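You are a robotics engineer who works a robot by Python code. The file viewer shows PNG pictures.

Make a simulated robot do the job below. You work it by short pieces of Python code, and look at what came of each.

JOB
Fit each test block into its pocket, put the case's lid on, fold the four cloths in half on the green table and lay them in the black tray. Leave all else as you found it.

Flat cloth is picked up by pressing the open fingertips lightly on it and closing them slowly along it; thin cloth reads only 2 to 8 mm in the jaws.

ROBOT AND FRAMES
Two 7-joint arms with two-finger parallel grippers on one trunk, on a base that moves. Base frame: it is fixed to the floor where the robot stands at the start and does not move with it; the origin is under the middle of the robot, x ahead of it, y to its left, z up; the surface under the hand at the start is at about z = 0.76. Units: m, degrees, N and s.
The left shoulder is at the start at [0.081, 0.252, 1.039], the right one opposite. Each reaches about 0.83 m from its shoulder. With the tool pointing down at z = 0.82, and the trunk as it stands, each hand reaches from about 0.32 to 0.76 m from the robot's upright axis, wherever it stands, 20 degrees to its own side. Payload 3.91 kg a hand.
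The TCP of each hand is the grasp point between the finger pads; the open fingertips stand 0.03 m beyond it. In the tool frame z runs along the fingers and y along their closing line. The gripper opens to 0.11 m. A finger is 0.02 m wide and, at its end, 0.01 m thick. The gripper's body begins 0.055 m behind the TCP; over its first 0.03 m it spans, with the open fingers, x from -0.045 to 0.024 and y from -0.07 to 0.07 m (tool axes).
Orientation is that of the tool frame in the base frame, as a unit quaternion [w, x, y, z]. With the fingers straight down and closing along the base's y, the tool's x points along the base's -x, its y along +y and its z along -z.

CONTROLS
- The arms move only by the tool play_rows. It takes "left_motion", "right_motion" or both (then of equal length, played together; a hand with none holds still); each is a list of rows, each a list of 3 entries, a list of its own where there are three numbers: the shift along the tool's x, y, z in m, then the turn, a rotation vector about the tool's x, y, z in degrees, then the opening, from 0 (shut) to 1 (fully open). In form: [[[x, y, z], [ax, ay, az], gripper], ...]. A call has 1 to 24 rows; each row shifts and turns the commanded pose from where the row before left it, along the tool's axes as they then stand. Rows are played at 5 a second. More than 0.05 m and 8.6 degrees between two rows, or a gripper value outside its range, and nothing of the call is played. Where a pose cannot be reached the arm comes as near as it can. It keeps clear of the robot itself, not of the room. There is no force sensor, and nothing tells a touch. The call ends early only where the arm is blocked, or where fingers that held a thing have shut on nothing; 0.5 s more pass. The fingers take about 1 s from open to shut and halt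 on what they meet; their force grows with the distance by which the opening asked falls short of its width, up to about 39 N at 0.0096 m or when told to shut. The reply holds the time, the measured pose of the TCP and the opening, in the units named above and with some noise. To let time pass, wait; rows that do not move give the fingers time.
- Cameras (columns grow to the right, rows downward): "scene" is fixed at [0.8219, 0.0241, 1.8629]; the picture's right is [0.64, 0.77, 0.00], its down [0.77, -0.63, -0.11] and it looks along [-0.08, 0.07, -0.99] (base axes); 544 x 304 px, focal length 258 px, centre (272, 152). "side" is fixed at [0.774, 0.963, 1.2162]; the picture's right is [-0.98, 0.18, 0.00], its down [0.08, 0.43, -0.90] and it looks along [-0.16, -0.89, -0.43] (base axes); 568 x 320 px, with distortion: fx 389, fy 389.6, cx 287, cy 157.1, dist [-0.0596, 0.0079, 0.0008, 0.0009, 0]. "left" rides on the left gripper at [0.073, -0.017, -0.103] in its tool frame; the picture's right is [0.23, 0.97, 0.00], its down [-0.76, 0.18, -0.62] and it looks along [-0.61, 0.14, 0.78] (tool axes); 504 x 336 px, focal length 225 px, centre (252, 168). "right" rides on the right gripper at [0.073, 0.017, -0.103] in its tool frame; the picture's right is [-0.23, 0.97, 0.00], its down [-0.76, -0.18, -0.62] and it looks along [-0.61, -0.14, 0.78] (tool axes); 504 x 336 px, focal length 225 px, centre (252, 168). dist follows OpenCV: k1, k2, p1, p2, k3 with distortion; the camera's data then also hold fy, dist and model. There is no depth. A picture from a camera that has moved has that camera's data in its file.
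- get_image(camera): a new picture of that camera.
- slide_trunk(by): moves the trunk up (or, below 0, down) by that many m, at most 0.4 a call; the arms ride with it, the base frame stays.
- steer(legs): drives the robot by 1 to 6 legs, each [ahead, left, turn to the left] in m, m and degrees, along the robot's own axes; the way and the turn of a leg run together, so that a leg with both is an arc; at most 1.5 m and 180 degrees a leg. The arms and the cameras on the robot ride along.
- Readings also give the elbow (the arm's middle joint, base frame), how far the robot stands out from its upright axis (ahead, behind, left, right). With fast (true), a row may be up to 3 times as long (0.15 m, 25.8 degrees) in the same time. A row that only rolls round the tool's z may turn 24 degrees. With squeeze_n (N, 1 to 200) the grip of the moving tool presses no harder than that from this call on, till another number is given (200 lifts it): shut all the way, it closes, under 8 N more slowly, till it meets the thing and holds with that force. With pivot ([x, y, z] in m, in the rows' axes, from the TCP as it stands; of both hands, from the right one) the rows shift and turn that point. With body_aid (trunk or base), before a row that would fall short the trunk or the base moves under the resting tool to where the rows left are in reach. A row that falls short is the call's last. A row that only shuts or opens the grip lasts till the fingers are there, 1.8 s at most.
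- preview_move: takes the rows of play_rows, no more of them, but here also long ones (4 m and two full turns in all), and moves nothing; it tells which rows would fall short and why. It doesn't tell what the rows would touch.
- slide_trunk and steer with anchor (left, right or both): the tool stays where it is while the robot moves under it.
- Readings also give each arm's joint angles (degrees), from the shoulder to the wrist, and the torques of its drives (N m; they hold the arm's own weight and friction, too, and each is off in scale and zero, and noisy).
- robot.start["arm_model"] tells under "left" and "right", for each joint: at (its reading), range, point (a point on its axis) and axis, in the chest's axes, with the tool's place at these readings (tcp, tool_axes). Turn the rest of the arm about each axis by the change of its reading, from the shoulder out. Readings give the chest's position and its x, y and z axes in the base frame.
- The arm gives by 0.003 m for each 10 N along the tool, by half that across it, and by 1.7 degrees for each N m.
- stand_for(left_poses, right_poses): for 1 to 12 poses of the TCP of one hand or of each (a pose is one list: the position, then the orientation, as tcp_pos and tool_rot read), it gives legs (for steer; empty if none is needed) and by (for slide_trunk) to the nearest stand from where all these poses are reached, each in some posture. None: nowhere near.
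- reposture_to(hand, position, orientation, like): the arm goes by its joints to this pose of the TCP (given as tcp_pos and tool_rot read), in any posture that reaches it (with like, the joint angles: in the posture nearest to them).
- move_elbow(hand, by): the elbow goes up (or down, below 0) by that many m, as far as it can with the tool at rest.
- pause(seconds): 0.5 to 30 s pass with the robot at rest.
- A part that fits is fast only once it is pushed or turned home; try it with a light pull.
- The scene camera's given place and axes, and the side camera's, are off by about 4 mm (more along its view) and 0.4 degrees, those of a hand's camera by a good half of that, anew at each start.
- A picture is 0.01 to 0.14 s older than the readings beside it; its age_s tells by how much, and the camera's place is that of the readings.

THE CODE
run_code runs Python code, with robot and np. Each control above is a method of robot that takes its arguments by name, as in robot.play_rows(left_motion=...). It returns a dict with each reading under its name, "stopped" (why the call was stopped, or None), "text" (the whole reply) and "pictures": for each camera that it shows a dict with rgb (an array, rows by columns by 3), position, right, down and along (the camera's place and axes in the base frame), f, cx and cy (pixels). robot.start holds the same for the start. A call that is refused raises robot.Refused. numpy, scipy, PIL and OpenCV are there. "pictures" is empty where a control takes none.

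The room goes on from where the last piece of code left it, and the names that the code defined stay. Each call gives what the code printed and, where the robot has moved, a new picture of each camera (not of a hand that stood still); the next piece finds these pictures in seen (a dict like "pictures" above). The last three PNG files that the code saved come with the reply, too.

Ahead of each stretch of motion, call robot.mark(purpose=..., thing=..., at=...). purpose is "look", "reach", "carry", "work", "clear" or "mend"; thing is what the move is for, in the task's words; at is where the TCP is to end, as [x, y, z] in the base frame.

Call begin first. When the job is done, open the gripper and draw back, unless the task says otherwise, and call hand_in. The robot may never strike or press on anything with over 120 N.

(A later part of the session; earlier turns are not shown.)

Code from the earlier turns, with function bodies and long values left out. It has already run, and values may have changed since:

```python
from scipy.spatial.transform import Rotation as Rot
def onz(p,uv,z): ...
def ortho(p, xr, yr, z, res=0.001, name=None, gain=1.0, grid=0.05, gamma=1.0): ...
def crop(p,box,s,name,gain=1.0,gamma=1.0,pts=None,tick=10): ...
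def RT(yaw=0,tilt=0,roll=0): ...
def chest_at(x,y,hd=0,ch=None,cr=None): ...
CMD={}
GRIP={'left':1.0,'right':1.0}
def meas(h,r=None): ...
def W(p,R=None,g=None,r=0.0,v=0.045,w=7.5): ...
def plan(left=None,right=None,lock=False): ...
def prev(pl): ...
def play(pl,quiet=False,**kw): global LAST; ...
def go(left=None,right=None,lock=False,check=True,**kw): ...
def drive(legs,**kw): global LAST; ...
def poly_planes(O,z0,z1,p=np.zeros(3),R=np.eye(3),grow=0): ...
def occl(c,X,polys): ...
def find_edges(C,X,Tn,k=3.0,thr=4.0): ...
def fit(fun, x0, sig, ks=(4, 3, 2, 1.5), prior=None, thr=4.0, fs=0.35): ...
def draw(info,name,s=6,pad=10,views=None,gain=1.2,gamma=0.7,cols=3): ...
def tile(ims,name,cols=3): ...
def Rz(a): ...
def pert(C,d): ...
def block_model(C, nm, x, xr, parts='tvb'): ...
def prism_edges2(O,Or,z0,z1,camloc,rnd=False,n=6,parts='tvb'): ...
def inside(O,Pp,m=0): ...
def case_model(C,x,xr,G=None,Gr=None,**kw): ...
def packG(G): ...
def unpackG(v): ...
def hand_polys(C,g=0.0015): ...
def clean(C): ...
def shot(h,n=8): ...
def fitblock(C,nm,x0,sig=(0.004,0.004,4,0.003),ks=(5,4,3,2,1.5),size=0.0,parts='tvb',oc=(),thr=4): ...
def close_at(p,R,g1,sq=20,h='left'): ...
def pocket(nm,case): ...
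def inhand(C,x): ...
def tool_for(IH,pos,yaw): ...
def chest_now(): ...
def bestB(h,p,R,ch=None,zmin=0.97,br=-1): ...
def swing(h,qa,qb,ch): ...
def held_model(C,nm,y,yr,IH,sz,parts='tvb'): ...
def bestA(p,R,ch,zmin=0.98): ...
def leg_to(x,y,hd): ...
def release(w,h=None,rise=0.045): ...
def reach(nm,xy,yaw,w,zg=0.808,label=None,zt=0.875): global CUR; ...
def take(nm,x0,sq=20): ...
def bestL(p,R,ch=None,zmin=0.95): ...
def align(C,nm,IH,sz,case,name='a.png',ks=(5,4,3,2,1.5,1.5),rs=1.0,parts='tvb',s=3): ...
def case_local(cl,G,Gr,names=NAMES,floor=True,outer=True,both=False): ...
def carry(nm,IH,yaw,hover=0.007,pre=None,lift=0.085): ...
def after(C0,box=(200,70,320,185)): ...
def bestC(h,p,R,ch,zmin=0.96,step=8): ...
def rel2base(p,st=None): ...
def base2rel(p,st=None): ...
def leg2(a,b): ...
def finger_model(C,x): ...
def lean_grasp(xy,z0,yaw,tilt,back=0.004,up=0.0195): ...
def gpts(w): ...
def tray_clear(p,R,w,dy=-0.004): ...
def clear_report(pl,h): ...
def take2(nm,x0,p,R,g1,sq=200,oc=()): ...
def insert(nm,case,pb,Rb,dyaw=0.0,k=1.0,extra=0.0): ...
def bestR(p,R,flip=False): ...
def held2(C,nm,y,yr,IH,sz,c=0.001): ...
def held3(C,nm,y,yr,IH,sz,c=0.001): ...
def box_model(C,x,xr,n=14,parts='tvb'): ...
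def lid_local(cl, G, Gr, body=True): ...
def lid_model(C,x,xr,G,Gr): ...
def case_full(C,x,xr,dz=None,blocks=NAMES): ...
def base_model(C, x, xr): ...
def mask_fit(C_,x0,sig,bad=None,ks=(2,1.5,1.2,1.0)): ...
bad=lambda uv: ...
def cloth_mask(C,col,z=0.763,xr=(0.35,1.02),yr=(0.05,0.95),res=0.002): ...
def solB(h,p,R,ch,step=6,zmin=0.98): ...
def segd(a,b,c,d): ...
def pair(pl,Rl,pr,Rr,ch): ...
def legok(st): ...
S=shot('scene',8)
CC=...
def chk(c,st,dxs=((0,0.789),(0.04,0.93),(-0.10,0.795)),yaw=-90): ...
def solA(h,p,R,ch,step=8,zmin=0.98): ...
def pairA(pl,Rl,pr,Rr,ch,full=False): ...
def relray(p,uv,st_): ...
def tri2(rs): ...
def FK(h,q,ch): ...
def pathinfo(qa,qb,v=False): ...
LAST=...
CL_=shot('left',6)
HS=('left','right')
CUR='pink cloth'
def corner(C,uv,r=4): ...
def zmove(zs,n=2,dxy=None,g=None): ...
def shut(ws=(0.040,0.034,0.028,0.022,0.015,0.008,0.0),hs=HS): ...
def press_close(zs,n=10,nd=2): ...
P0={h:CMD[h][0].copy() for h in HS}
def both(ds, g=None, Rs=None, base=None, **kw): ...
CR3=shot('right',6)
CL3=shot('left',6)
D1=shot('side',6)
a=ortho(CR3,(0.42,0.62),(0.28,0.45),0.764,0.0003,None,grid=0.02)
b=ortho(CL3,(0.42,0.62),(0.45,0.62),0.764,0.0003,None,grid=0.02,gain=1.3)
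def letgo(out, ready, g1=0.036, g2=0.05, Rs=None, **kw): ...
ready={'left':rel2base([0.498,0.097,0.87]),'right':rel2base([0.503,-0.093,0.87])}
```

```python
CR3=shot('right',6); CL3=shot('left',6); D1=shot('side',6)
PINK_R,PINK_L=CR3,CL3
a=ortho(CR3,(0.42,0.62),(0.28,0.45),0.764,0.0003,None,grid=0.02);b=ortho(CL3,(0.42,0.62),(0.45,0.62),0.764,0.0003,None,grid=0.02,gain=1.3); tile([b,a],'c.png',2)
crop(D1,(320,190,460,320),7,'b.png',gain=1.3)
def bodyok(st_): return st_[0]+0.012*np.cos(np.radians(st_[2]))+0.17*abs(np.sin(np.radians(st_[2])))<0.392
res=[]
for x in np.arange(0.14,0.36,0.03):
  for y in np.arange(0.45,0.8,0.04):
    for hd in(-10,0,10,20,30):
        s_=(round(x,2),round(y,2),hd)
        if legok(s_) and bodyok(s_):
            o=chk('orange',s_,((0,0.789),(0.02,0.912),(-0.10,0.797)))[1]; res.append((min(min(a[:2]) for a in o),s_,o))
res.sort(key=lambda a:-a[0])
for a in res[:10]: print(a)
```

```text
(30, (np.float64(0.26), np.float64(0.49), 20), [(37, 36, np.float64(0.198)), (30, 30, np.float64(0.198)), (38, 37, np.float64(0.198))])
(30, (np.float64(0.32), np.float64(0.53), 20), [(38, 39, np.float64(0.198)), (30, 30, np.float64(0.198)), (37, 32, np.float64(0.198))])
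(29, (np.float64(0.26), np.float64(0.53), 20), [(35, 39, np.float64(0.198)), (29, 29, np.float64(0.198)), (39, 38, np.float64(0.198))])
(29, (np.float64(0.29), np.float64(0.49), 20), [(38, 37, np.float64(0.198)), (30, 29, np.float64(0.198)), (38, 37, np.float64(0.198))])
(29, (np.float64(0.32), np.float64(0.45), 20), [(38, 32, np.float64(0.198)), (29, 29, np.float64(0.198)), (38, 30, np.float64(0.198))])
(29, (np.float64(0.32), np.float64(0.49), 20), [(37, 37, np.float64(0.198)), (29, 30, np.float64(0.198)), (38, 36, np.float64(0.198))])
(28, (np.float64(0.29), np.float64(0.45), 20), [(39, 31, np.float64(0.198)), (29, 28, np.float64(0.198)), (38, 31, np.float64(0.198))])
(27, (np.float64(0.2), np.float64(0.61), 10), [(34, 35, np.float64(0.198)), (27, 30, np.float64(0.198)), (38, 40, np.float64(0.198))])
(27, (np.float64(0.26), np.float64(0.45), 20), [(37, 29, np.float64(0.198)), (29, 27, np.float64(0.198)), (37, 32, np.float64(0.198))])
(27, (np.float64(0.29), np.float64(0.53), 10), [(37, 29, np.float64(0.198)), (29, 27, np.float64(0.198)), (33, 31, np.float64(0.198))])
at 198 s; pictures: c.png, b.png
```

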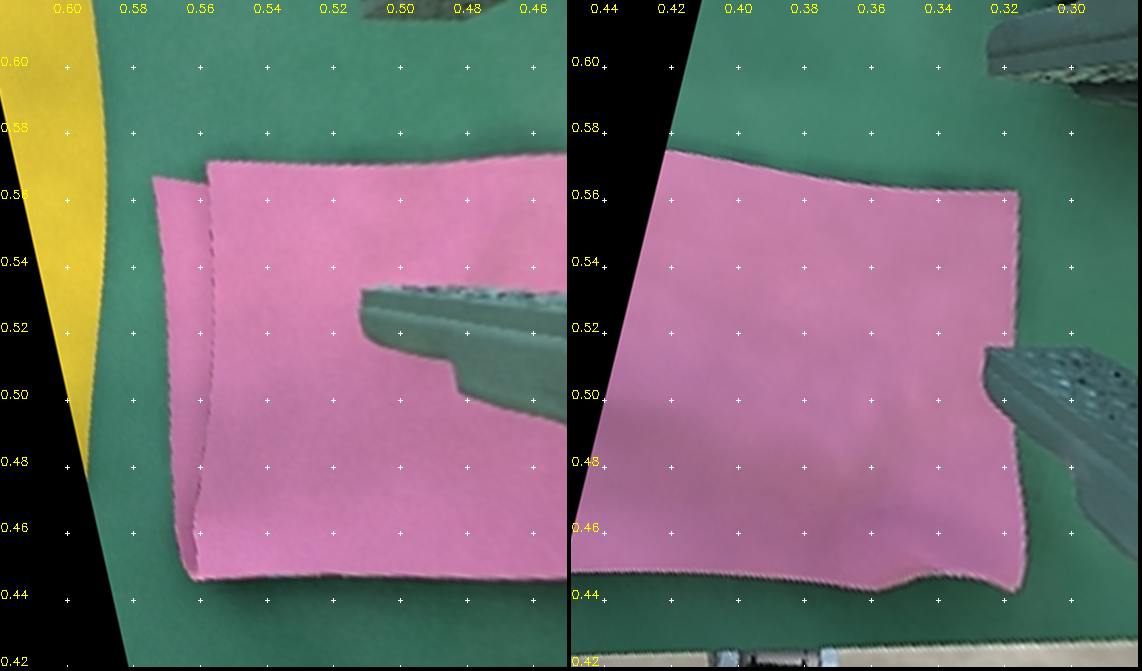

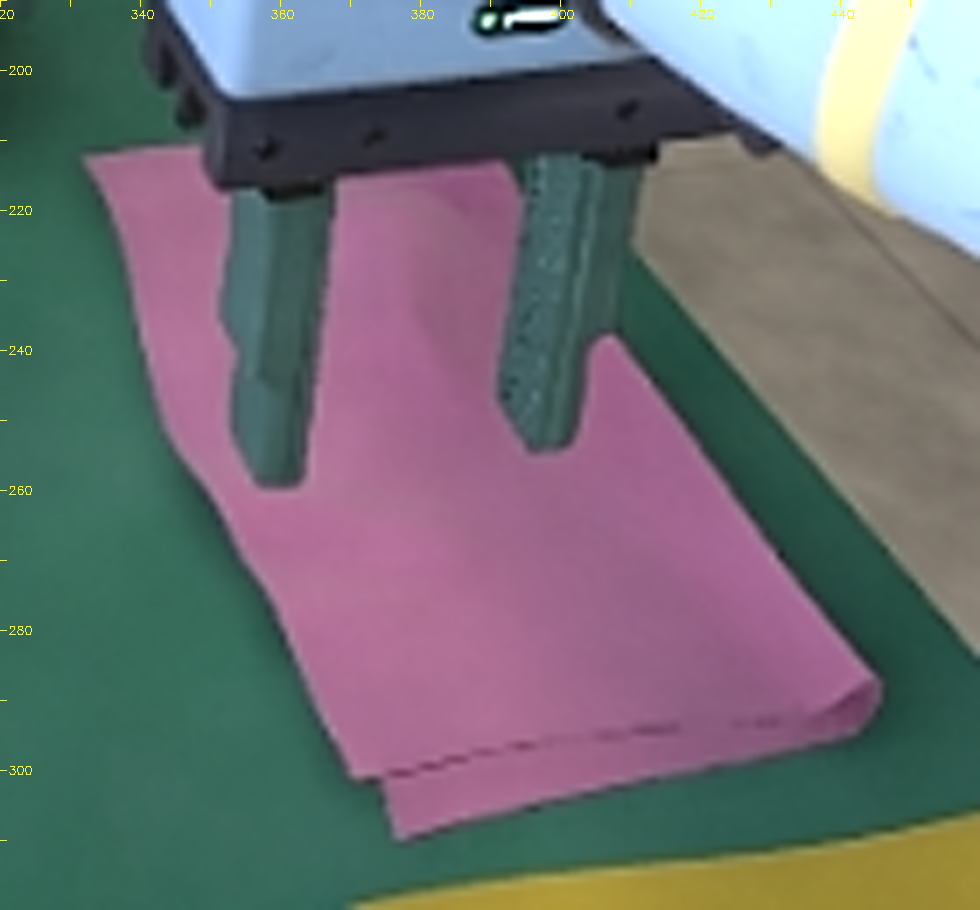

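```python
a=ortho(CL_,(0.2,1.05),(0.7,1.3),0.785,0.0015,None,grid=0.1); b=ortho(S,(0.2,1.05),(0.7,1.3),0.785,0.0015,None,grid=0.1,gain=1.5); c=ortho(robot.start['pictures']['left'],(0.2,1.05),(0.7,1.3),0.785,0.0015,None,grid=0.1)
tile([a,b,c],'a.png',3)
for c_,sts in {'yellow':[(0.03,0.55,20),(0.03,0.6,10),(0.05,0.5,20),(0.06,0.45,25),(0.06,0.45,30),(0.02,0.5,20)],'orange':[(0.26,0.49,20),(0.29,0.45,20),(0.26,0.45,25),(0.28,0.40,30)]}.items():
  for s_ in sts:
    o=chk(c_,s_,((0,0.789),(0.035,0.912),(-0.09,0.797))); L=CC[c_][0]
    print(c_,s_,o[0],bodyok(s_),[a[:2] for a in o[1]],solB('left',[*L,0.789],RT(-90),chest_at(*s_))[2].round(2))
```

```text
yellow (0.03, 0.55, 20) True True [(38, 38), (30, 30), (39, 30)] [0.3  0.99 1.05]
yellow (0.03, 0.6, 10) True True [(39, 39), (29, 30), (30, 33)] [0.34 1.05 1.05]
yellow (0.05, 0.5, 20) True True [(38, 39), (30, 30), (36, 36)] [0.29 0.98 1.05]
yellow (0.06, 0.45, 25) True True [(37, 39), (29, 30), (39, 38)] [0.27 0.94 1.04]
yellow (0.06, 0.45, 30) True True [(37, 38), (29, 30), (39, 34)] [0.26 0.92 1.04]
yellow (0.02, 0.5, 20) True True [(37, 40), (30, 29), (39, 38)] [0.28 0.96 1.04]
orange (0.26, 0.49, 20) True True [(37, 36), (26, 30), (38, 37)] [0.54 0.92 1.04]
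orange (0.29, 0.45, 20) True True [(39, 31), (30, 28), (37, 32)] [0.54 0.92 1.05]
orange (0.26, 0.45, 25) True True [(29, 37), (0, 30), (37, 38)] [0.52 0.86 1.  ]
orange (0.28, 0.4, 30) True True [(21, 37), (0, 30), (38, 36)] [0.53 0.79 1.01]
at 198 s; pictures: a.png
```

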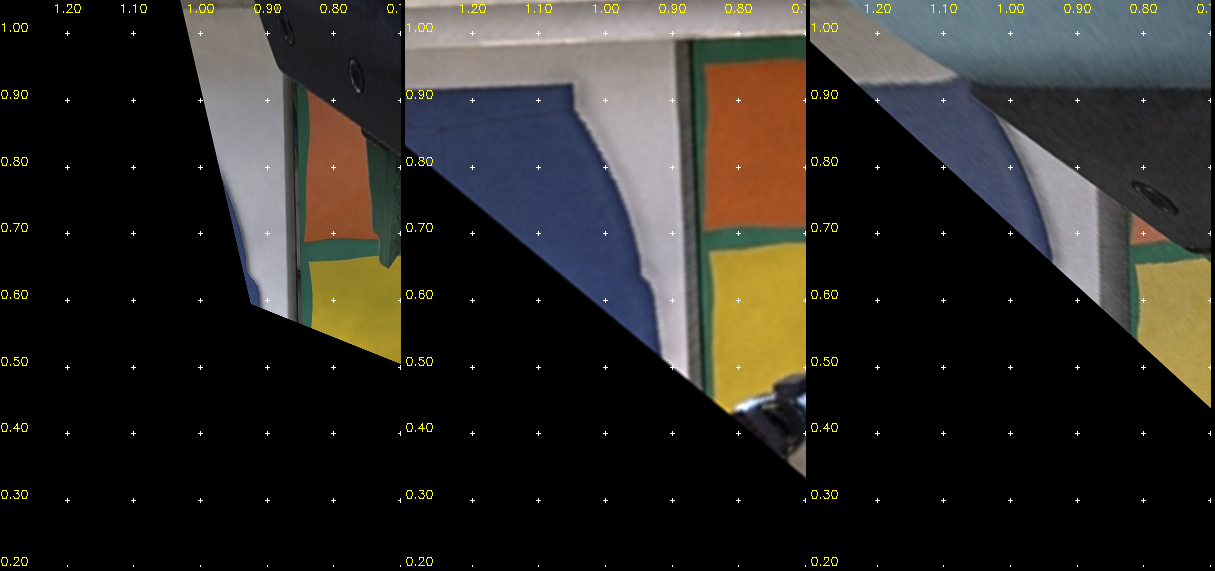

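```python
CUR='yellow cloth'
robot.mark(purpose='reach',thing=CUR,at=[0.553,0.63,0.79])
r=drive([leg_to(0.065,0.46,26)])
```

```text
t 199.8 stopped None base [0.0618, 0.4608, 26.8] chest [0.1189, 0.4899, 1.0503]
  left [0.4671 0.7696 0.87  ] [-63.8   0.3  -0.2] open 0.0488 q [117.3, 27.4, -78.6, 102.2, 86.5, -99.3, -16.3] tau [17.74, -1.22, 7.7, 0.56, 0.06, -0.03, -0.05] el [0.2408, 0.973, 1.011]
     meas-cmd mm [0. 0. 0.] deg [0. 0. 0.]
  right [0.5575 0.601  0.8698] [-64.    0.3   0. ] open 0.049 q [125.1, 27.8, -88.5, 101.0, -88.2, 92.1, -16.3] tau [19.52, 0.9, 5.09, -0.62, -0.11, -0.07, -0.03] el [0.58, 0.2929, 1.0481]
     meas-cmd mm [0. 0. 0.] deg [0. 0. 0.]
at 200 s; pictures: scene, right, left, side
```

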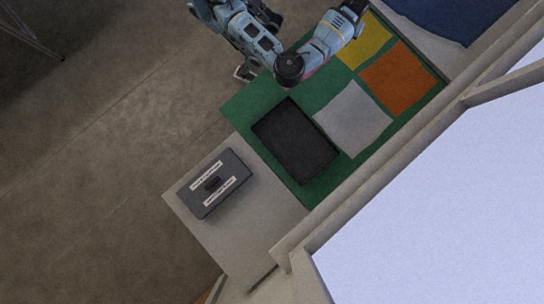

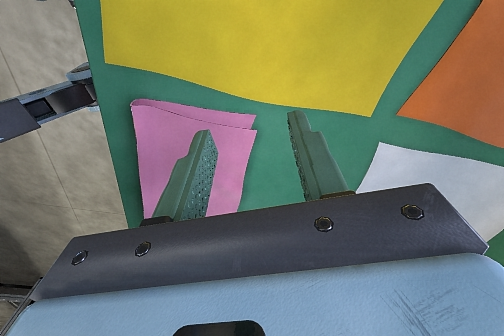

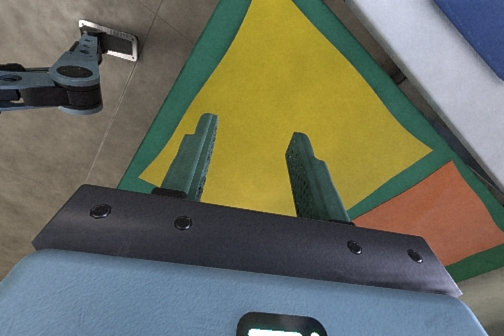

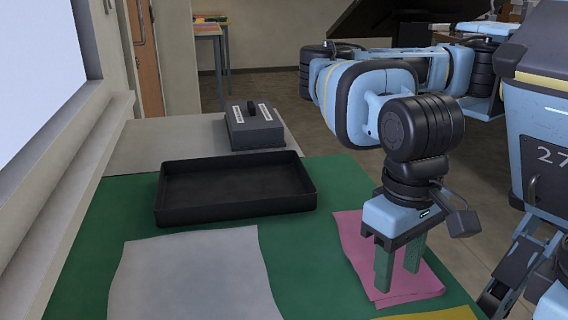

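```python
from scipy.optimize import least_squares
def mirror(P,x0,a,y0):
    n=np.array([np.cos(a),np.sin(a)]); P=np.asarray(P); return P-2*np.outer((P-[x0,y0])@n,n)
def foldline(nr,fr,fl,nl):
    C=np.array([nr,fr,fl,nl]); y0=C[:,1].mean()
    s=least_squares(lambda v:(mirror([nr,nl],v[0],v[1],y0)-np.array([fr,fl])).ravel(),[C[:,0].mean(),0.0])
    return s.x[0],y0,np.degrees(s.x[1]),(s.fun*1000).round(1)
CR_=shot('right',6); CL_=shot('left',6)
a=ortho(CR_,(0.40,0.72),(0.56,0.72),0.762,0.0005,None,grid=0.02);b=ortho(CL_,(0.40,0.72),(0.56,0.90),0.762,0.0005,None,grid=0.02,gain=1.3); tile([b,a],'c.png',2)
print('R',[onz(CR_,corner(CR_,u),0.762)[:2].round(4) for u in((104,63),(371,116))],'L',[onz(CL_,corner(CL_,u),0.762)[:2].round(4) for u in((138,178),(433,150))])
print(foldline((0.425,0.603),(0.68,0.61),(0.67,0.863),(0.42,0.857)))
```

```text
R [array([0.4286, 0.5969]), array([0.681 , 0.6015])] L [array([0.4255, 0.5931]), array([0.6688, 0.8455])]
(np.float64(0.5487499998496226), np.float64(0.73325), np.float64(1.58556166294027), array([-0.5,  0. ,  0.5,  0.9]))
at 200 s; pictures: c.png
```

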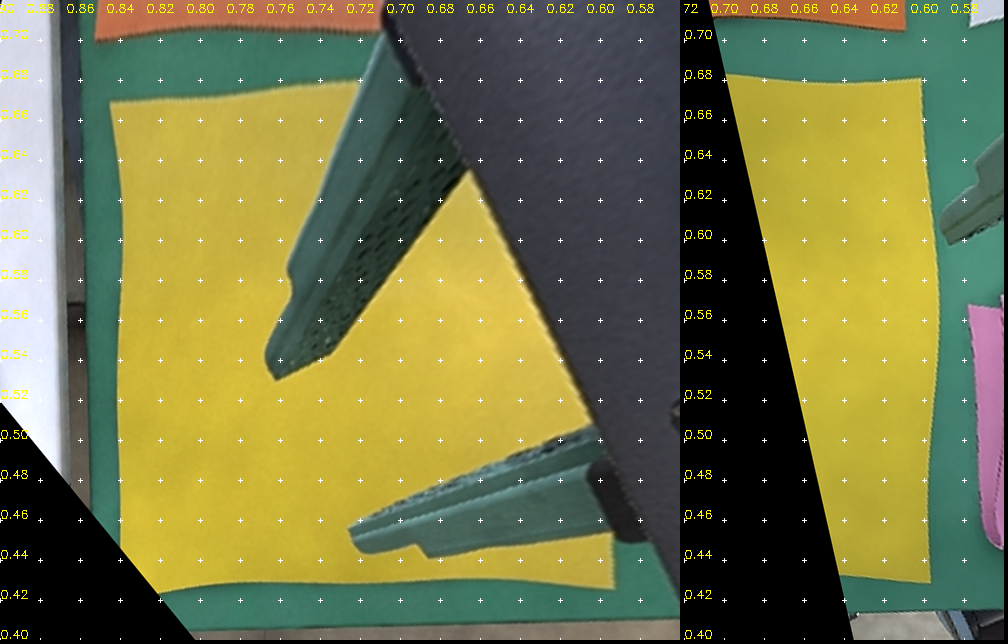

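```python
def hover(PP,yaw,g=0.05,z=0.797,zv=0.835):
    return go(**{h:[W([*PP[h],zv],RT(yaw),g/0.11,r=0.025),W([*PP[h],z],RT(yaw),g/0.11,v=0.02)] for h in HS})
PP={'left':np.array([0.547,0.809]),'right':np.array([0.5545,0.624])}
robot.mark(purpose='reach',thing=CUR,at=[0.5545,0.624,0.79])
r=hover(PP,-88.4)
```

```text
rows 7
t 201.4 stopped None base [0.0618, 0.4608, 26.8] chest [0.1198, 0.4894, 1.0505]
  left [0.5474 0.8083 0.7966] [-88.4  -0.1   0.1] open 0.0488 q [112.7, 20.0, -82.3, 78.3, 79.1, -91.8, -57.4] tau [20.02, -0.73, 7.74, 0.95, -0.11, 0.05, -0.07] el [0.2689, 0.9411, 0.983]
     meas-cmd mm [ 0.4 -0.7 -0.4] deg [ 0.1 -0.1  0. ]
  right [0.5551 0.623  0.7965] [-88.2  -0.   -0.2] open 0.049 q [118.3, 23.8, -92.1, 96.6, -95.1, 86.3, 7.7] tau [19.29, -1.18, 4.95, 0.09, -0.09, -0.09, -0.1] el [0.577, 0.3161, 1.009]
     meas-cmd mm [ 0.6 -1.  -0.5] deg [-0.   0.2  0.2]
at 201 s; pictures: scene, right, left, side
```

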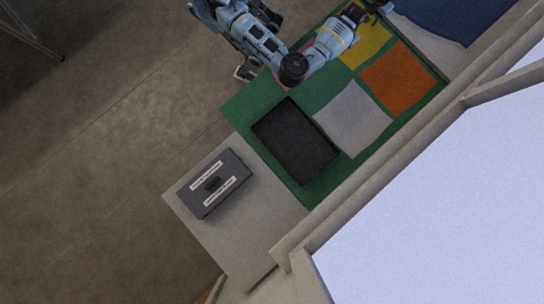

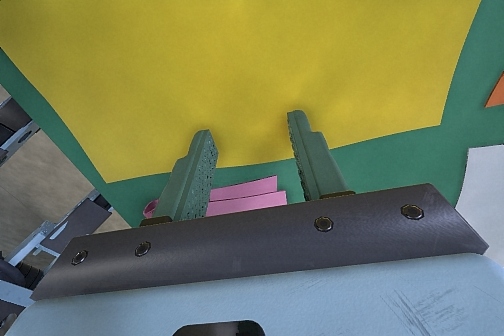

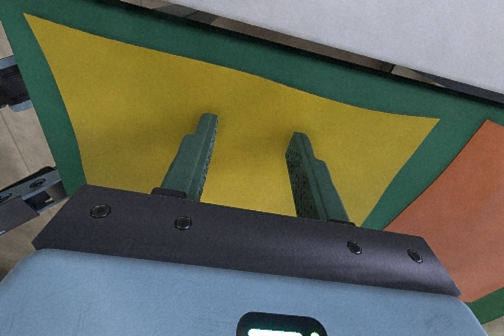

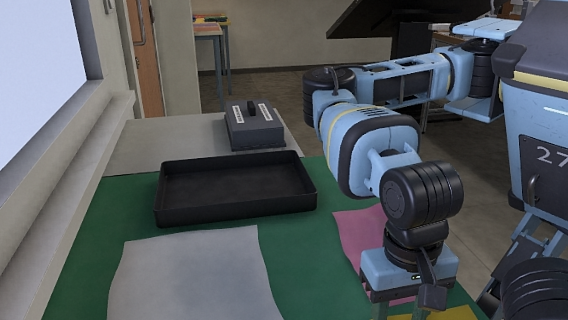

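```python
def corners(guess,z=0.762,n=4):
    out={}; 
    for h in HS:
        C=shot(h,n); out[h+'C']=C; out[h]=[onz(C,corner(C,u),z)[:2] for u in guess[h]]
    print({h:np.round(out[h],4).tolist() for h in HS})
    return out
K0=corners({'right':((106,182),(440,124)),'left':((23,12),(440,119))})
x0,y0,a,e=foldline(K0['right'][0],K0['right'][1],K0['left'][1],K0['left'][0]); print(x0,y0,a,e)
for h in HS: print(h,x0-np.tan(np.radians(a))*(CMD[h][0][1]-y0),meas(h)[0])
```

```text
{'left': [[0.4178, 0.8419], [0.6675, 0.8464]], 'right': [[0.4282, 0.5981], [0.6801, 0.602]]}
0.5483837536871982 0.7220970975389176 1.8080188901103273 [-3.9  3.9  3.7  3.5]
left 0.5456405453033566 [0.5474 0.8083 0.7966]
right 0.5514803220730445 [0.5551 0.623  0.7965]
at 201 s; pictures: none, as the robot has not moved
```

```python
r=zmove({'left':0.785,'right':0.786},3,{'left':(-0.002,0),'right':(-0.002,0)})
```

```text
rows 3
t 202.4 stopped None base [0.0618, 0.4608, 26.8] chest [0.1189, 0.4888, 1.0514]
  left [0.546  0.8082 0.7883] [-88.3  -0.2   0. ] open 0.0488 q [112.5, 20.1, -83.6, 78.2, 79.2, -90.4, -57.3] tau [17.87, -0.95, 5.6, 0.84, 0.14, -0.08, -0.12] el [0.268, 0.9409, 0.9818]
     meas-cmd mm [ 1.  -0.8  3.3] deg [0.2 0.  0.1]
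  right [0.5531 0.6233 0.7897] [-88.2  -0.2   0.2] open 0.0492 q [117.5, 23.6, -92.6, 96.6, -96.2, 85.6, 8.0] tau [16.49, -1.08, 3.41, -0.23, -0.14, -0.19, 0.02] el [0.576, 0.3171, 1.0061]
     meas-cmd mm [ 0.6 -0.7  3.7] deg [ 0.2 -0.2  0.2]
at 202 s; pictures: scene, right, left, side
```

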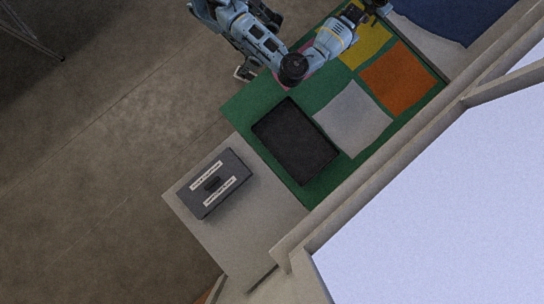

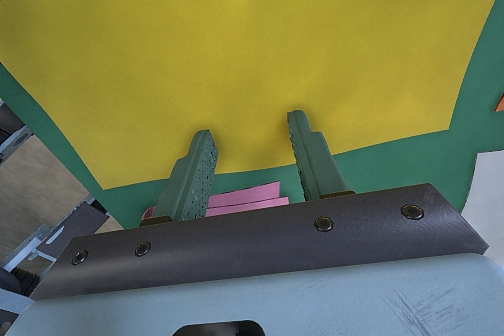

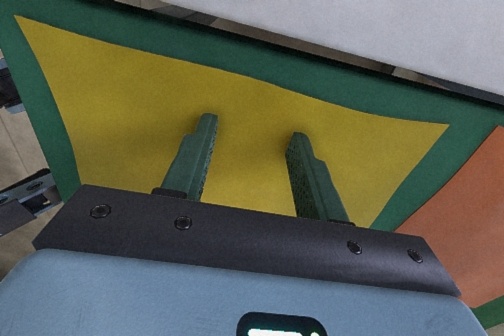

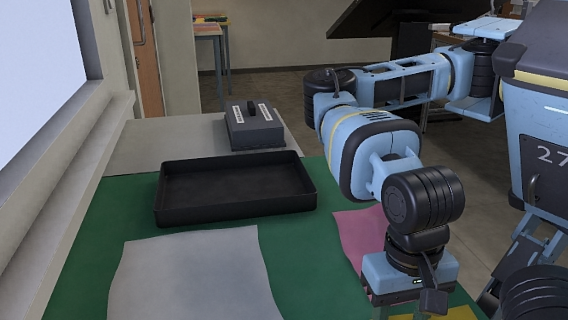

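```python
def close_to(w1,n,dz=0.0,step=0.0003,hs=HS,shift=None):
    pl={}
    for h in hs:
        p,R=CMD[h]; g=GRIP[h]; u=R[:,0]*(1 if h=='left' else -1)
        d=u*step*n+[0,0,dz]+(0 if shift is None else np.array(shift[h]))
        pl[h]=[(p+d*s,R,g+(w1/0.11-g)*s) for s in np.linspace(0,1,n+1)[1:]]
    return play(pl)
robot.mark(purpose='work',thing=CUR,at=CMD['right'][0].tolist())
r=close_to(0.032,4)
```

```text
rows 4
t 204.0 stopped None base [0.0618, 0.4608, 26.8] chest [0.1188, 0.4889, 1.0513]
  left [0.5445 0.8086 0.7883] [-88.4   0.2  -0.3] open 0.0324 q [112.4, 20.3, -83.4, 78.2, 79.5, -90.6, -57.5] tau [18.01, 0.15, 6.11, 0.71, -0.54, 0.51, -0.1] el [0.267, 0.9421, 0.9808]
     meas-cmd mm [-0.5 -1.6  3.3] deg [-0.2  0.3  0. ]
  right [0.5532 0.6231 0.7897] [-88.4  -0.2   0.2] open 0.0326 q [117.5, 23.7, -92.6, 96.7, -96.3, 85.7, 8.2] tau [16.18, -1.37, 3.04, -0.12, 0.37, 0.09, -0.02] el [0.576, 0.3158, 1.005]
     meas-cmd mm [0.7 0.3 3.7] deg [ 0.2 -0.2  0. ]
at 204 s; pictures: scene, right, left, side
```

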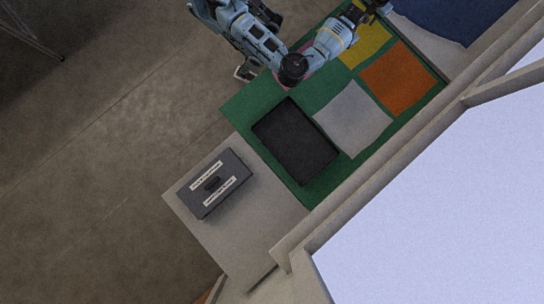

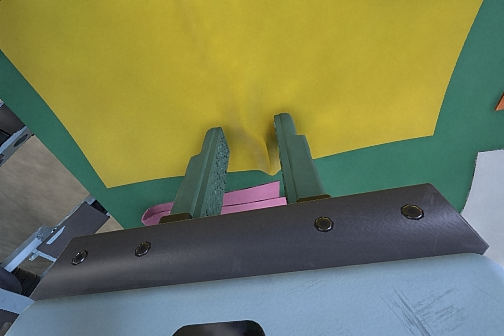

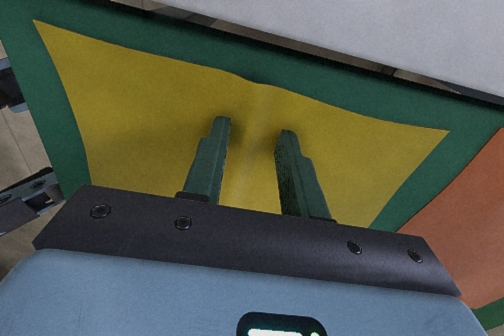

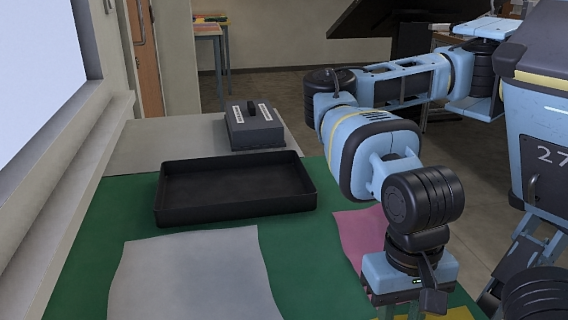

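```python
K1=corners({'right':((107,187),(433,135)),'left':((32,19),(449,130))})
for h in HS: print(h,((np.array(K1[h])-K0[h])*1000).round(1).tolist())
a=crop(K1['rightC'],(150,40,350,220),4,None,gain=1.2,tick=0); b=crop(K1['leftC'],(160,40,360,220),4,None,gain=1.4,tick=0)
tile([a,b],'a.png',2)
```

```text
{'left': [[0.4242, 0.8422], [0.668, 0.843]], 'right': [[0.4323, 0.5987], [0.6718, 0.5983]]}
left [[6.4, 0.3], [0.5, -3.3]]
right [[4.1, 0.6], [-8.3, -3.7]]
at 204 s; pictures: a.png
```

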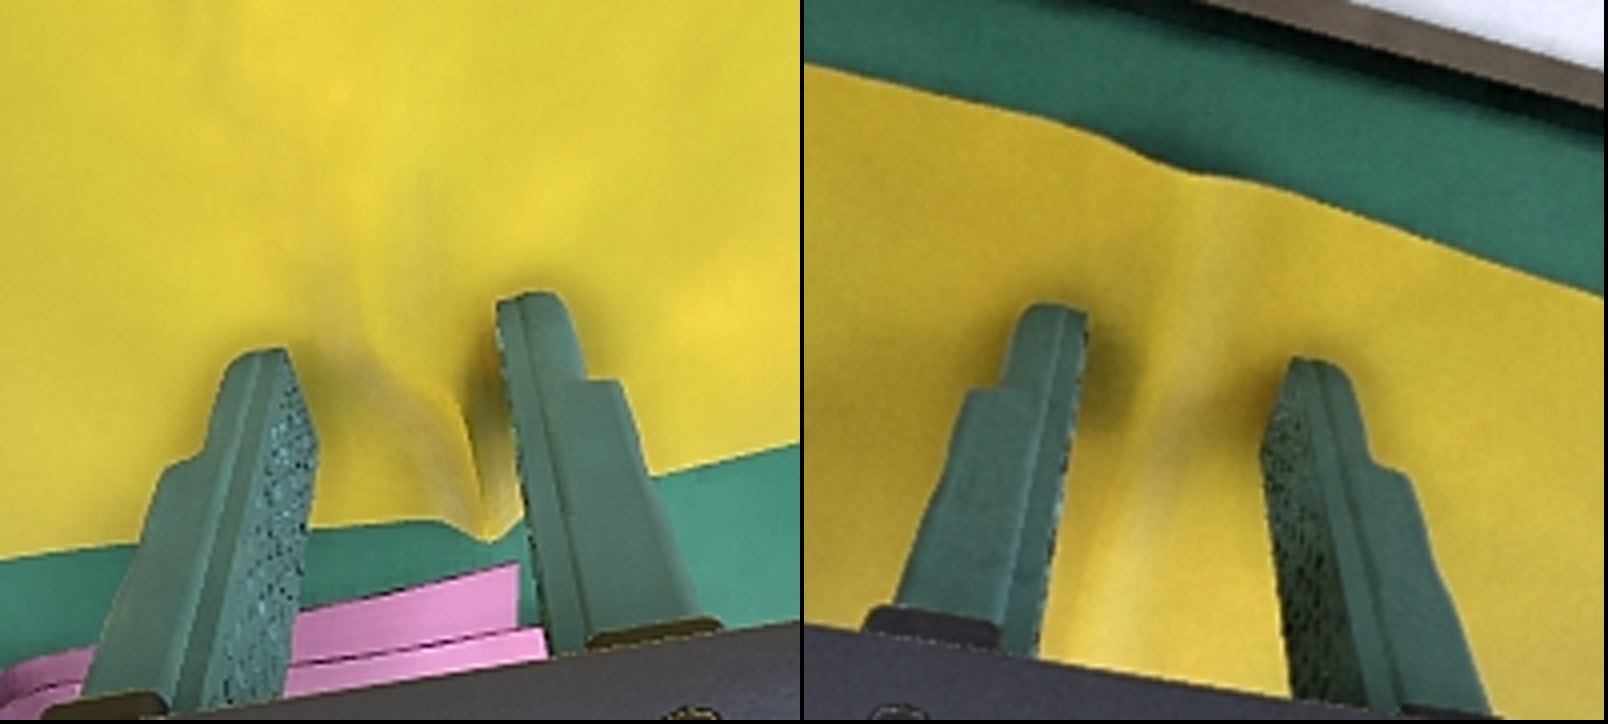

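```python
def Ry(a): return Rot.from_euler('y',a,degrees=True).as_matrix()
def close_tilt(ws,tilt=None,step=0.0003,hs=HS,dz=0.0):
    pl={}
    for h in hs:
        p,R=CMD[h]; u=R[:,0]*(1 if h=='left' else -1); u[2]=0
        R2=Ry(tilt[h])@R if tilt else R
        rows=[(p,R2,GRIP[h])] if tilt else []
        n=len(ws)
        pl[h]=rows+[(p+u*step*(i+1)+[0,0,dz*(i+1)/n],R2,w/0.11) for i,w in enumerate(ws)]
    return play(pl)
r=close_tilt([0.0275,0.023,0.0185,0.014,0.007,0.0],{'left':1.3,'right':-1.0})
```

```text
rows 7
t 207.3 stopped None base [0.0618, 0.4608, 26.8] chest [0.1188, 0.4891, 1.0513]
  left [0.545  0.8101 0.788 ] [-88.4   0.1  -0.9] open 0.002 q [112.4, 19.9, -83.4, 77.3, 79.7, -91.1, -58.1] tau [17.85, 0.85, 5.88, 0.22, -0.56, -0.12, -0.04] el [0.2689, 0.9402, 0.9809]
     meas-cmd mm [ 0.1 -1.9  3. ] deg [-0.1 -0.4  0. ]
  right [0.5519 0.6216 0.7902] [-88.4  -0.5   1.1] open 0.0024 q [117.6, 24.1, -92.7, 98.0, -97.3, 85.4, 9.1] tau [16.44, 3.07, 2.39, -0.2, -0.12, 0.62, 0.02] el [0.577, 0.314, 1.0058]
     meas-cmd mm [-0.7  0.6  4.2] deg [ 0.5 -0.1  0. ]
at 207 s; pictures: scene, right, left, side
```

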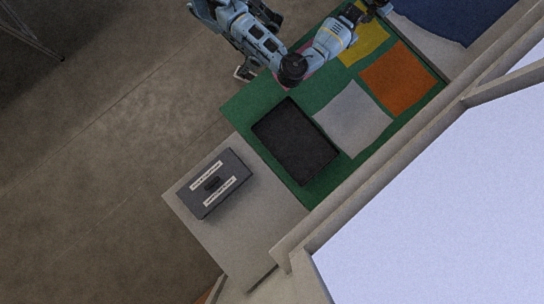

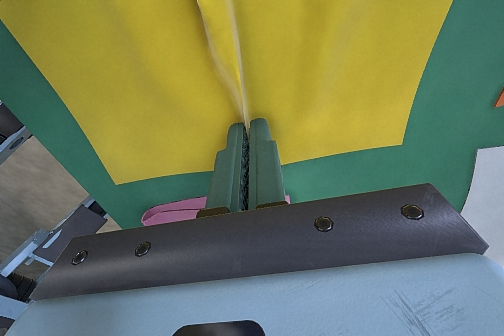

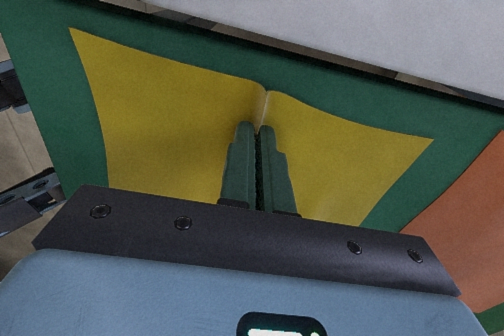

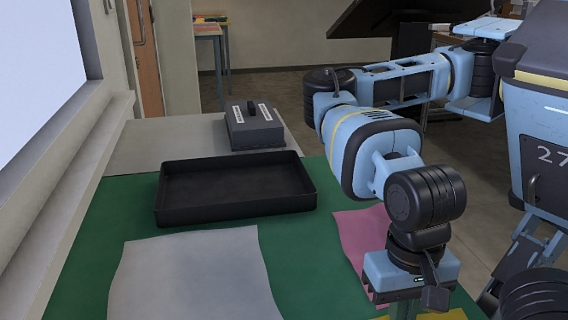

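```python
K2=corners({'right':((116,184),(402,144)),'left':((69,27),(434,139))})
def halves(K):
    for h in HS:
        p,R=meas(h); t=(p+0.027*R[:,2])[:2]; v=np.array(K[h])-t; print(h,'near',(v[0]*1000).round(1),'far',(v[1]*1000).round(1),'mismatch x,y',round(-1000*(v[0][0]+v[1][0]),1),round(1000*(v[0][1]-v[1][1]),1))
for h in HS: print(h,((np.array(K2[h])-K1[h])*1000).round(1).tolist())
halves(K2)
```

```text
{'left': [[0.4399, 0.8441], [0.6614, 0.8368]], 'right': [[0.4414, 0.6009], [0.6527, 0.5926]]}
left [[15.7, 2.0], [-6.6, -6.2]]
right [[9.1, 2.2], [-19.1, -5.7]]
left near [-104.7   34.1] far [116.8  26.7] mismatch x,y -12.1 7.4
right near [-111.   -20.9] far [100.2 -29.2] mismatch x,y 10.8 8.3
at 207 s; pictures: none, as the robot has not moved
```

```python
P0={h:CMD[h][0].copy() for h in HS}
Rv=RT(-88.4)
def foldmove(P0,b,Rv,end=-0.135):
    return both([((b*0.1,0,0.84),dict(r=0.03,v=0.016,R=Rv)),((b,0,0.913),dict(r=0.006,v=0.018,R=Rv)),((b-0.04,0,0.884),dict(r=0.02,v=0.016,R=Rv)),((b+end+0.015,0,0.803),dict(r=0.012,v=0.018,R=Rv)),((b+end,0,0.7965),dict(v=0.012,R=Rv))],base=P0)
robot.mark(purpose='work',thing=CUR,at=[0.47,0.622,0.797])
r=foldmove(P0,0.055,Rv)
```

```text
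rows 21
t 211.7 stopped None base [0.0618, 0.4608, 26.8] chest [0.1195, 0.4891, 1.0507]
  left [0.4669 0.8104 0.797 ] [-88.5   0.2  -0. ] open 0.002 q [111.2, 32.3, -82.7, 100.4, 79.9, -92.3, -47.7] tau [17.8, 2.25, 7.28, 0.06, -0.53, -0.54, -0.11] el [0.215, 0.9892, 0.9788]
     meas-cmd mm [ 2.  -1.6  0.5] deg [-0.2 -0.  -0.1]
  right [0.4734 0.6204 0.7975] [-88.2  -0.5   0.2] open 0.0022 q [118.5, 21.6, -93.5, 109.7, -96.7, 86.3, 23.1] tau [16.57, 0.48, 3.88, 0.6, 0.26, 0.43, -0.03] el [0.5752, 0.329, 1.0089]
     meas-cmd mm [ 0.8 -0.6  1. ] deg [ 0.5 -0.2  0.2]
at 212 s; pictures: scene, right, left, side
```

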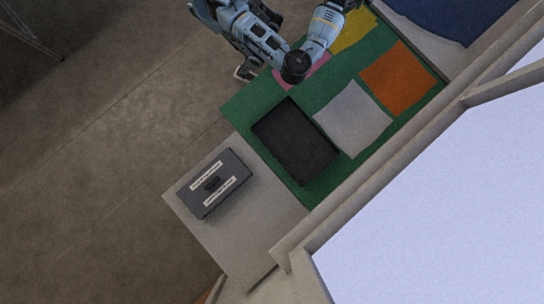

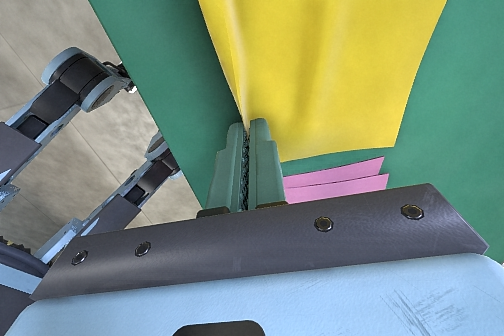

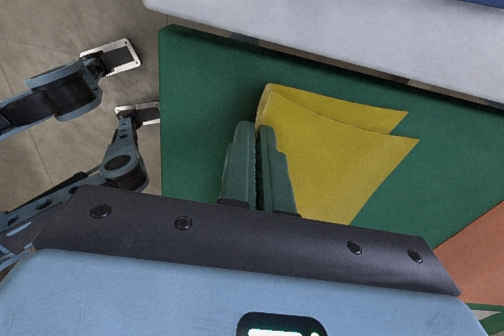

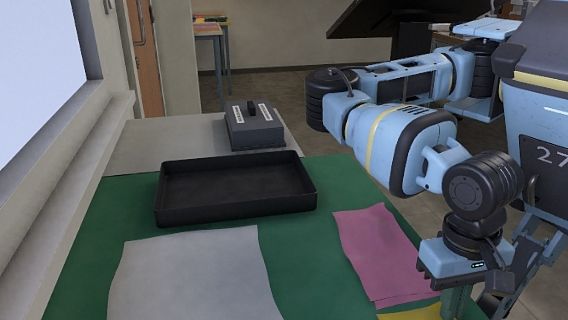

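```python
CR3=shot('right',6); CL3=shot('left',6)
a=ortho(CR3,(0.42,0.62),(0.56,0.72),0.764,0.0003,None,grid=0.02);b=ortho(CL3,(0.42,0.62),(0.72,0.88),0.764,0.0003,None,grid=0.02,gain=1.3); tile([b,a],'c.png',2)
```

```text
at 212 s; pictures: c.png
```

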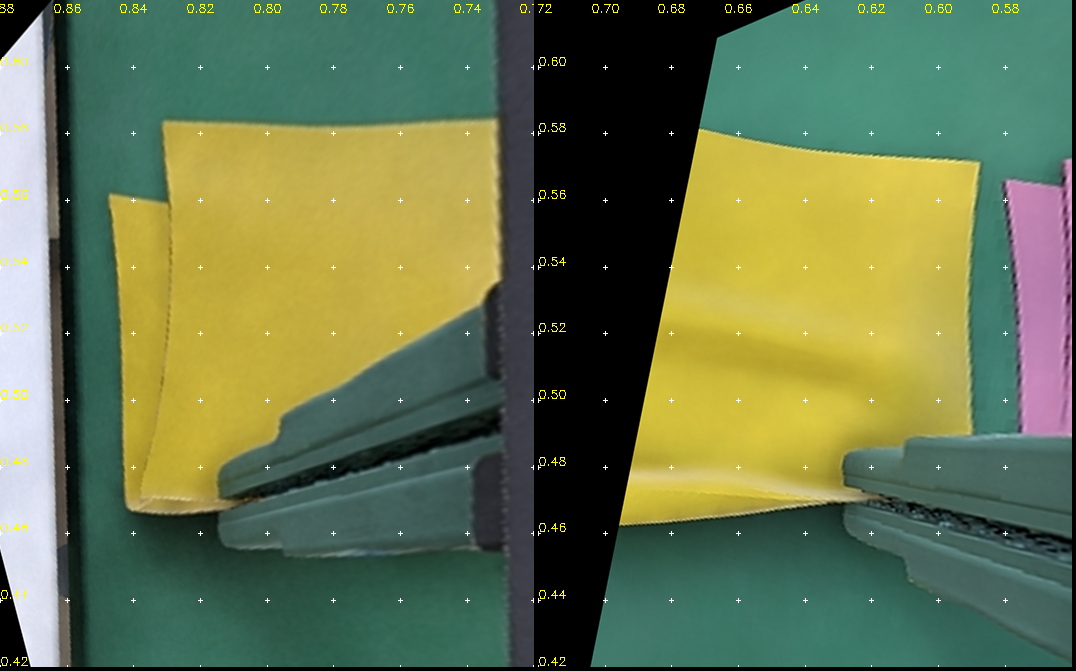

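```python
stO=(0.27,0.47,20); st=LAST['robot x, y, heading']
tg={'left':[0.836,0.825,0.868],'right':[0.826,0.64,0.868]}
ready={h:rel2base(base2rel(np.array(tg[h]),stO),st) for h in HS}; print(ready)
Rr={h:RT(-90-stO[2]+st[2]) for h in HS}
robot.mark(purpose='clear',thing=CUR,at=ready['right'].tolist())
r=letgo((-1,0),ready,g2=0.047,Rs=Rr)
YEL_R=shot('right',4); YEL_L=shot('left',4)
CUR='orange cloth'
robot.mark(purpose='reach',thing=CUR,at=[0.826,0.64,0.79])
r=drive([leg_to(*stO)])
```

```text
{'left': array([0.5818, 0.8803, 0.868 ]), 'right': array([0.5938, 0.6954, 0.868 ])}
rows 11
t 214.6 stopped None base [0.0617, 0.4608, 26.8] chest [0.1198, 0.4893, 1.0498]
  left [0.5828 0.8792 0.8683] [-83.4  -0.   -0.2] open 0.0472 q [120.5, 17.8, -79.7, 60.7, 82.8, -96.8, -67.7] tau [21.03, 0.17, 6.27, 0.87, -0.09, 0.07, 0.0] el [0.2811, 0.933, 1.026]
     meas-cmd mm [ 1.  -1.1  0.3] deg [-0.   0.2 -0.2]
  right [0.5945 0.6944 0.8682] [-83.1  -0.2  -0.3] open 0.0466 q [124.3, 11.3, -87.5, 73.8, -89.8, 92.5, -7.8] tau [22.16, 0.09, 4.46, -0.35, -0.1, -0.11, -0.04] el [0.5599, 0.387, 1.0442]
     meas-cmd mm [ 0.7 -1.   0.2] deg [0.1 0.3 0.1]
t 216.6 stopped None base [0.2694, 0.4683, 19.7] chest [0.332, 0.4917, 1.0499]
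  left [0.8373 0.8241 0.8677] [-90.2  -0.1  -0.1] open 0.0472 q [120.4, 17.9, -79.7, 60.9, 82.8, -96.7, -67.5] tau [22.02, -0.25, 6.56, 0.88, 0.02, -0.1, -0.09] el [0.5439, 0.9141, 1.026]
     meas-cmd mm [0. 0. 0.] deg [0. 0. 0.]
  right [0.8267 0.6389 0.8676] [-89.9  -0.2  -0.2] open 0.0466 q [124.2, 11.4, -87.6, 74.2, -89.9, 92.4, -7.6] tau [21.73, 0.23, 4.64, -0.77, -0.02, -0.03, -0.06] el [0.757, 0.3379, 1.044]
     meas-cmd mm [0. 0. 0.] deg [0. 0. 0.]
at 217 s; pictures: scene, right, left, side
```

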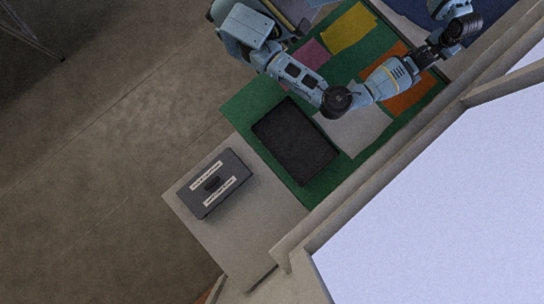

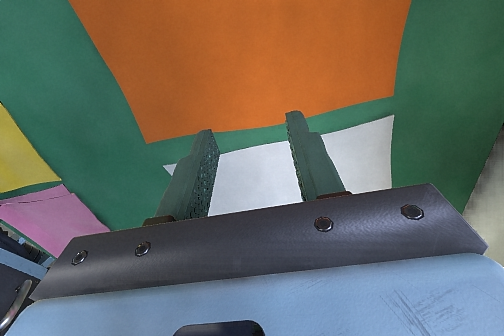

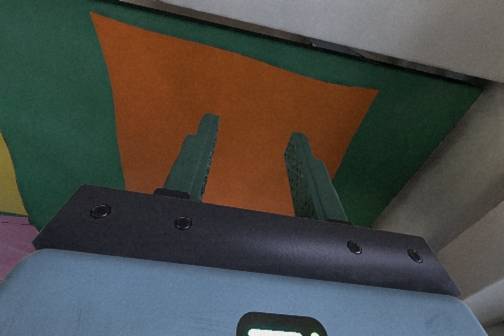

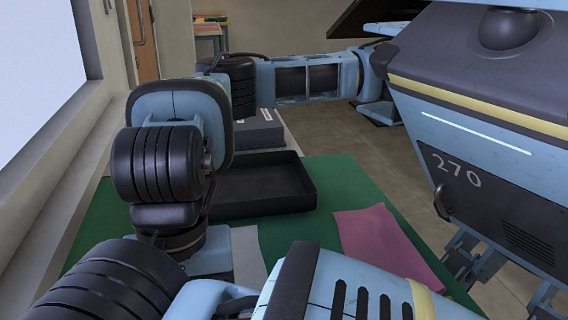

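```python
K0=corners({'right':((146,143),(394,96)),'left':((90,12),(377,90))})
x0,y0,a,e=foldline(K0['right'][0],K0['right'][1],K0['left'][1],K0['left'][0]); print(x0,y0,a,e)
for h in HS: print(h,x0-np.tan(np.radians(a))*(CMD[h][0][1]-y0),np.mean(K0[h],0),meas(h)[0])
a_=ortho(K0['rightC'],(0.68,0.99),(0.58,0.74),0.762,0.0005,None,grid=0.02);b_=ortho(K0['leftC'],(0.68,0.99),(0.74,0.90),0.762,0.0005,None,grid=0.02,gain=1.6); tile([b_,a_],'c.png',2)
a_=ortho(YEL_R,(0.42,0.62),(0.56,0.78),0.764,0.0004,None,grid=0.02);b_=ortho(YEL_L,(0.42,0.62),(0.56,0.88),0.764,0.0004,None,grid=0.02,gain=1.3); tile([b_,a_],'d.png',2)
```

```text
{'left': [[0.7016, 0.8554], [0.9526, 0.8508]], 'right': [[0.7028, 0.6102], [0.9555, 0.6065]]}
0.8281220595138934 0.7307396077792694 -0.2569878355872037 [-3.1  2.6  3.2  3.5]
left 0.8285408101831983 [0.8271 0.8531] [0.8373 0.8241 0.8677]
right 0.8277101300402538 [0.8291 0.6084] [0.8267 0.6389 0.8676]
at 217 s; pictures: c.png, d.png
```

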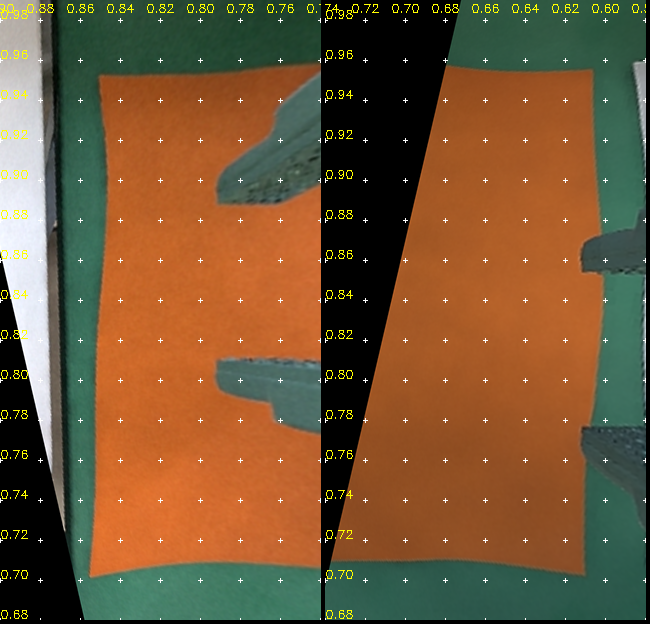

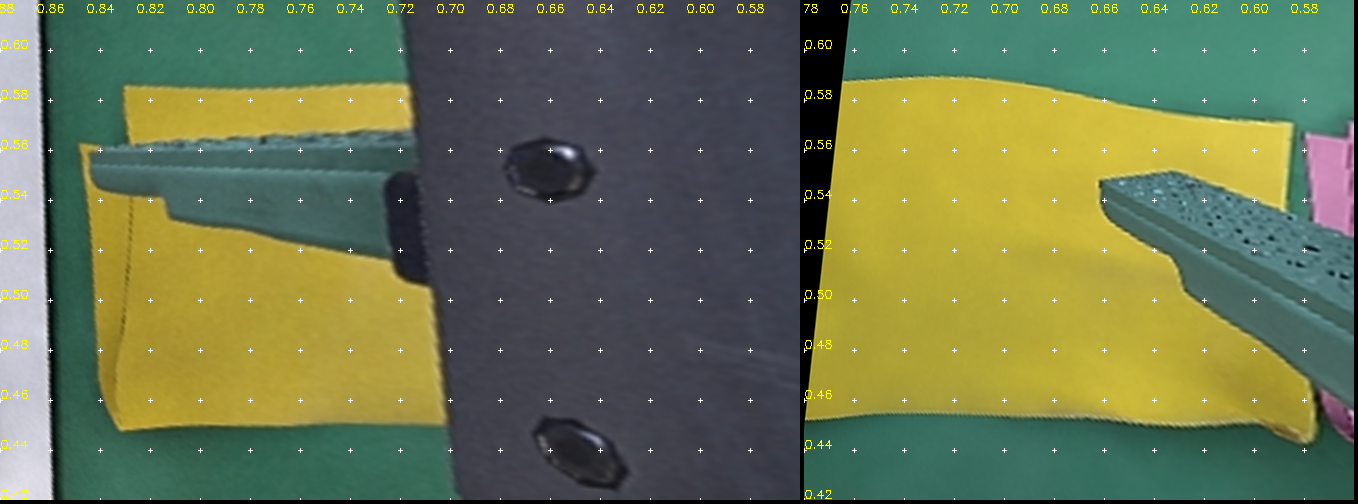

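```python
def touch(PP,yaw,zs,g=0.047,zv=0.815):
    return go(**{h:[W([*PP[h],zv],RT(yaw),g/0.11,r=0.012,v=0.025),W([*PP[h],zs[h]+0.007],RT(yaw),g/0.11,v=0.014),W([*PP[h],zs[h]],RT(yaw),g/0.11,v=0.004)] for h in HS},lock=True)
PP={'left':np.array([0.838,0.82]),'right':np.array([0.824,0.633])}
r=touch(PP,-90.3,{'left':0.7855,'right':0.7868})
```

```text
rows 7
t 218.2 stopped None base [0.2698, 0.4683, 19.7] chest [0.3315, 0.4914, 1.0501]
  left [0.8383 0.8196 0.788 ] [-90.2  -0.2  -0. ] open 0.047 q [113.1, 16.9, -81.0, 59.4, 78.3, -90.0, -68.1] tau [19.41, -0.55, 5.36, 0.92, 0.06, -0.11, -0.12] el [0.543, 0.9069, 0.984]
     meas-cmd mm [ 0.3 -0.4  2.5] deg [ 0.2 -0.   0.1]
  right [0.8239 0.6329 0.7899] [-90.2  -0.    0.2] open 0.0466 q [117.5, 12.2, -91.2, 75.2, -95.3, 86.0, -6.8] tau [18.37, -1.38, 3.75, -0.57, -0.19, -0.18, -0.03] el [0.7569, 0.333, 1.0029]
     meas-cmd mm [-0.1 -0.1  3.1] deg [-0.  -0.2  0.1]
at 218 s; pictures: scene, right, left, side
```

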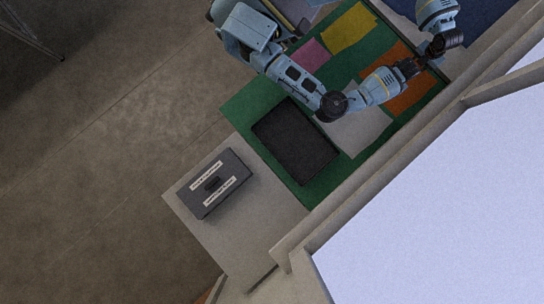

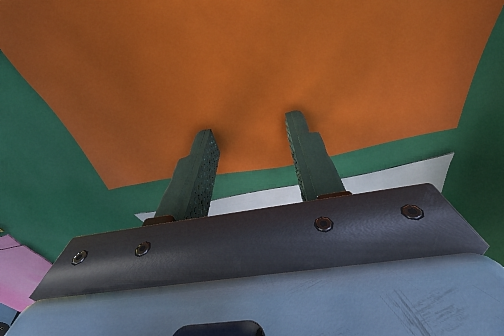

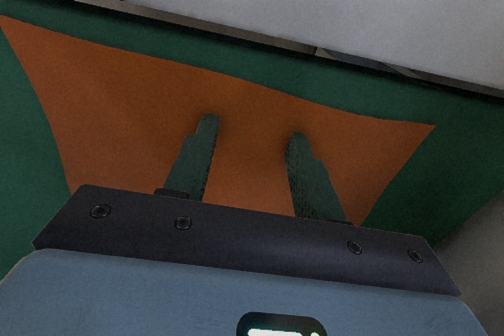

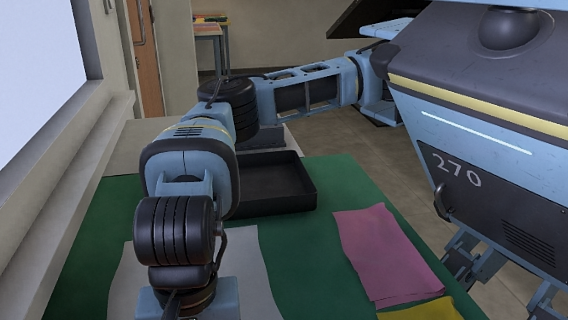

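```python
def close_rows(ws,step=(0,0.0003,0),hs=HS,shift=None):
    pl={}; n=len(ws)
    for h in hs:
        p,R=CMD[h]; d=np.zeros(3) if shift is None else np.array(shift[h],float)
        pl[h]=[(p+np.array(step)*(i+1)+d*(i+1)/n,R,w/0.11) for i,w in enumerate(ws)]
    return play(pl)
robot.mark(purpose='work',thing=CUR,at=CMD['right'][0].tolist())
r=close_rows([0.0425,0.038,0.0335,0.029])
```

```text
rows 4
t 220.3 stopped None base [0.2698, 0.4683, 19.7] chest [0.3313, 0.4912, 1.05]
  left [0.8374 0.82   0.7878] [-90.2   0.1  -0.4] open 0.0286 q [113.0, 16.9, -80.8, 59.1, 78.5, -90.3, -68.5] tau [19.29, 0.03, 5.42, 0.81, -0.34, 0.3, 0.0] el [0.543, 0.9069, 0.984]
     meas-cmd mm [-0.6 -1.2  2.3] deg [-0.1  0.4  0.1]
  right [0.8244 0.6334 0.7898] [-90.3   0.1   0.4] open 0.0288 q [117.6, 12.0, -91.3, 75.0, -95.5, 86.1, -6.6] tau [18.45, -2.13, 3.82, -0.04, 0.16, -0.18, -0.08] el [0.7569, 0.3339, 1.0029]
     meas-cmd mm [ 0.4 -0.8  3. ] deg [-0.1 -0.4 -0. ]
at 220 s; pictures: scene, right, left, side
```

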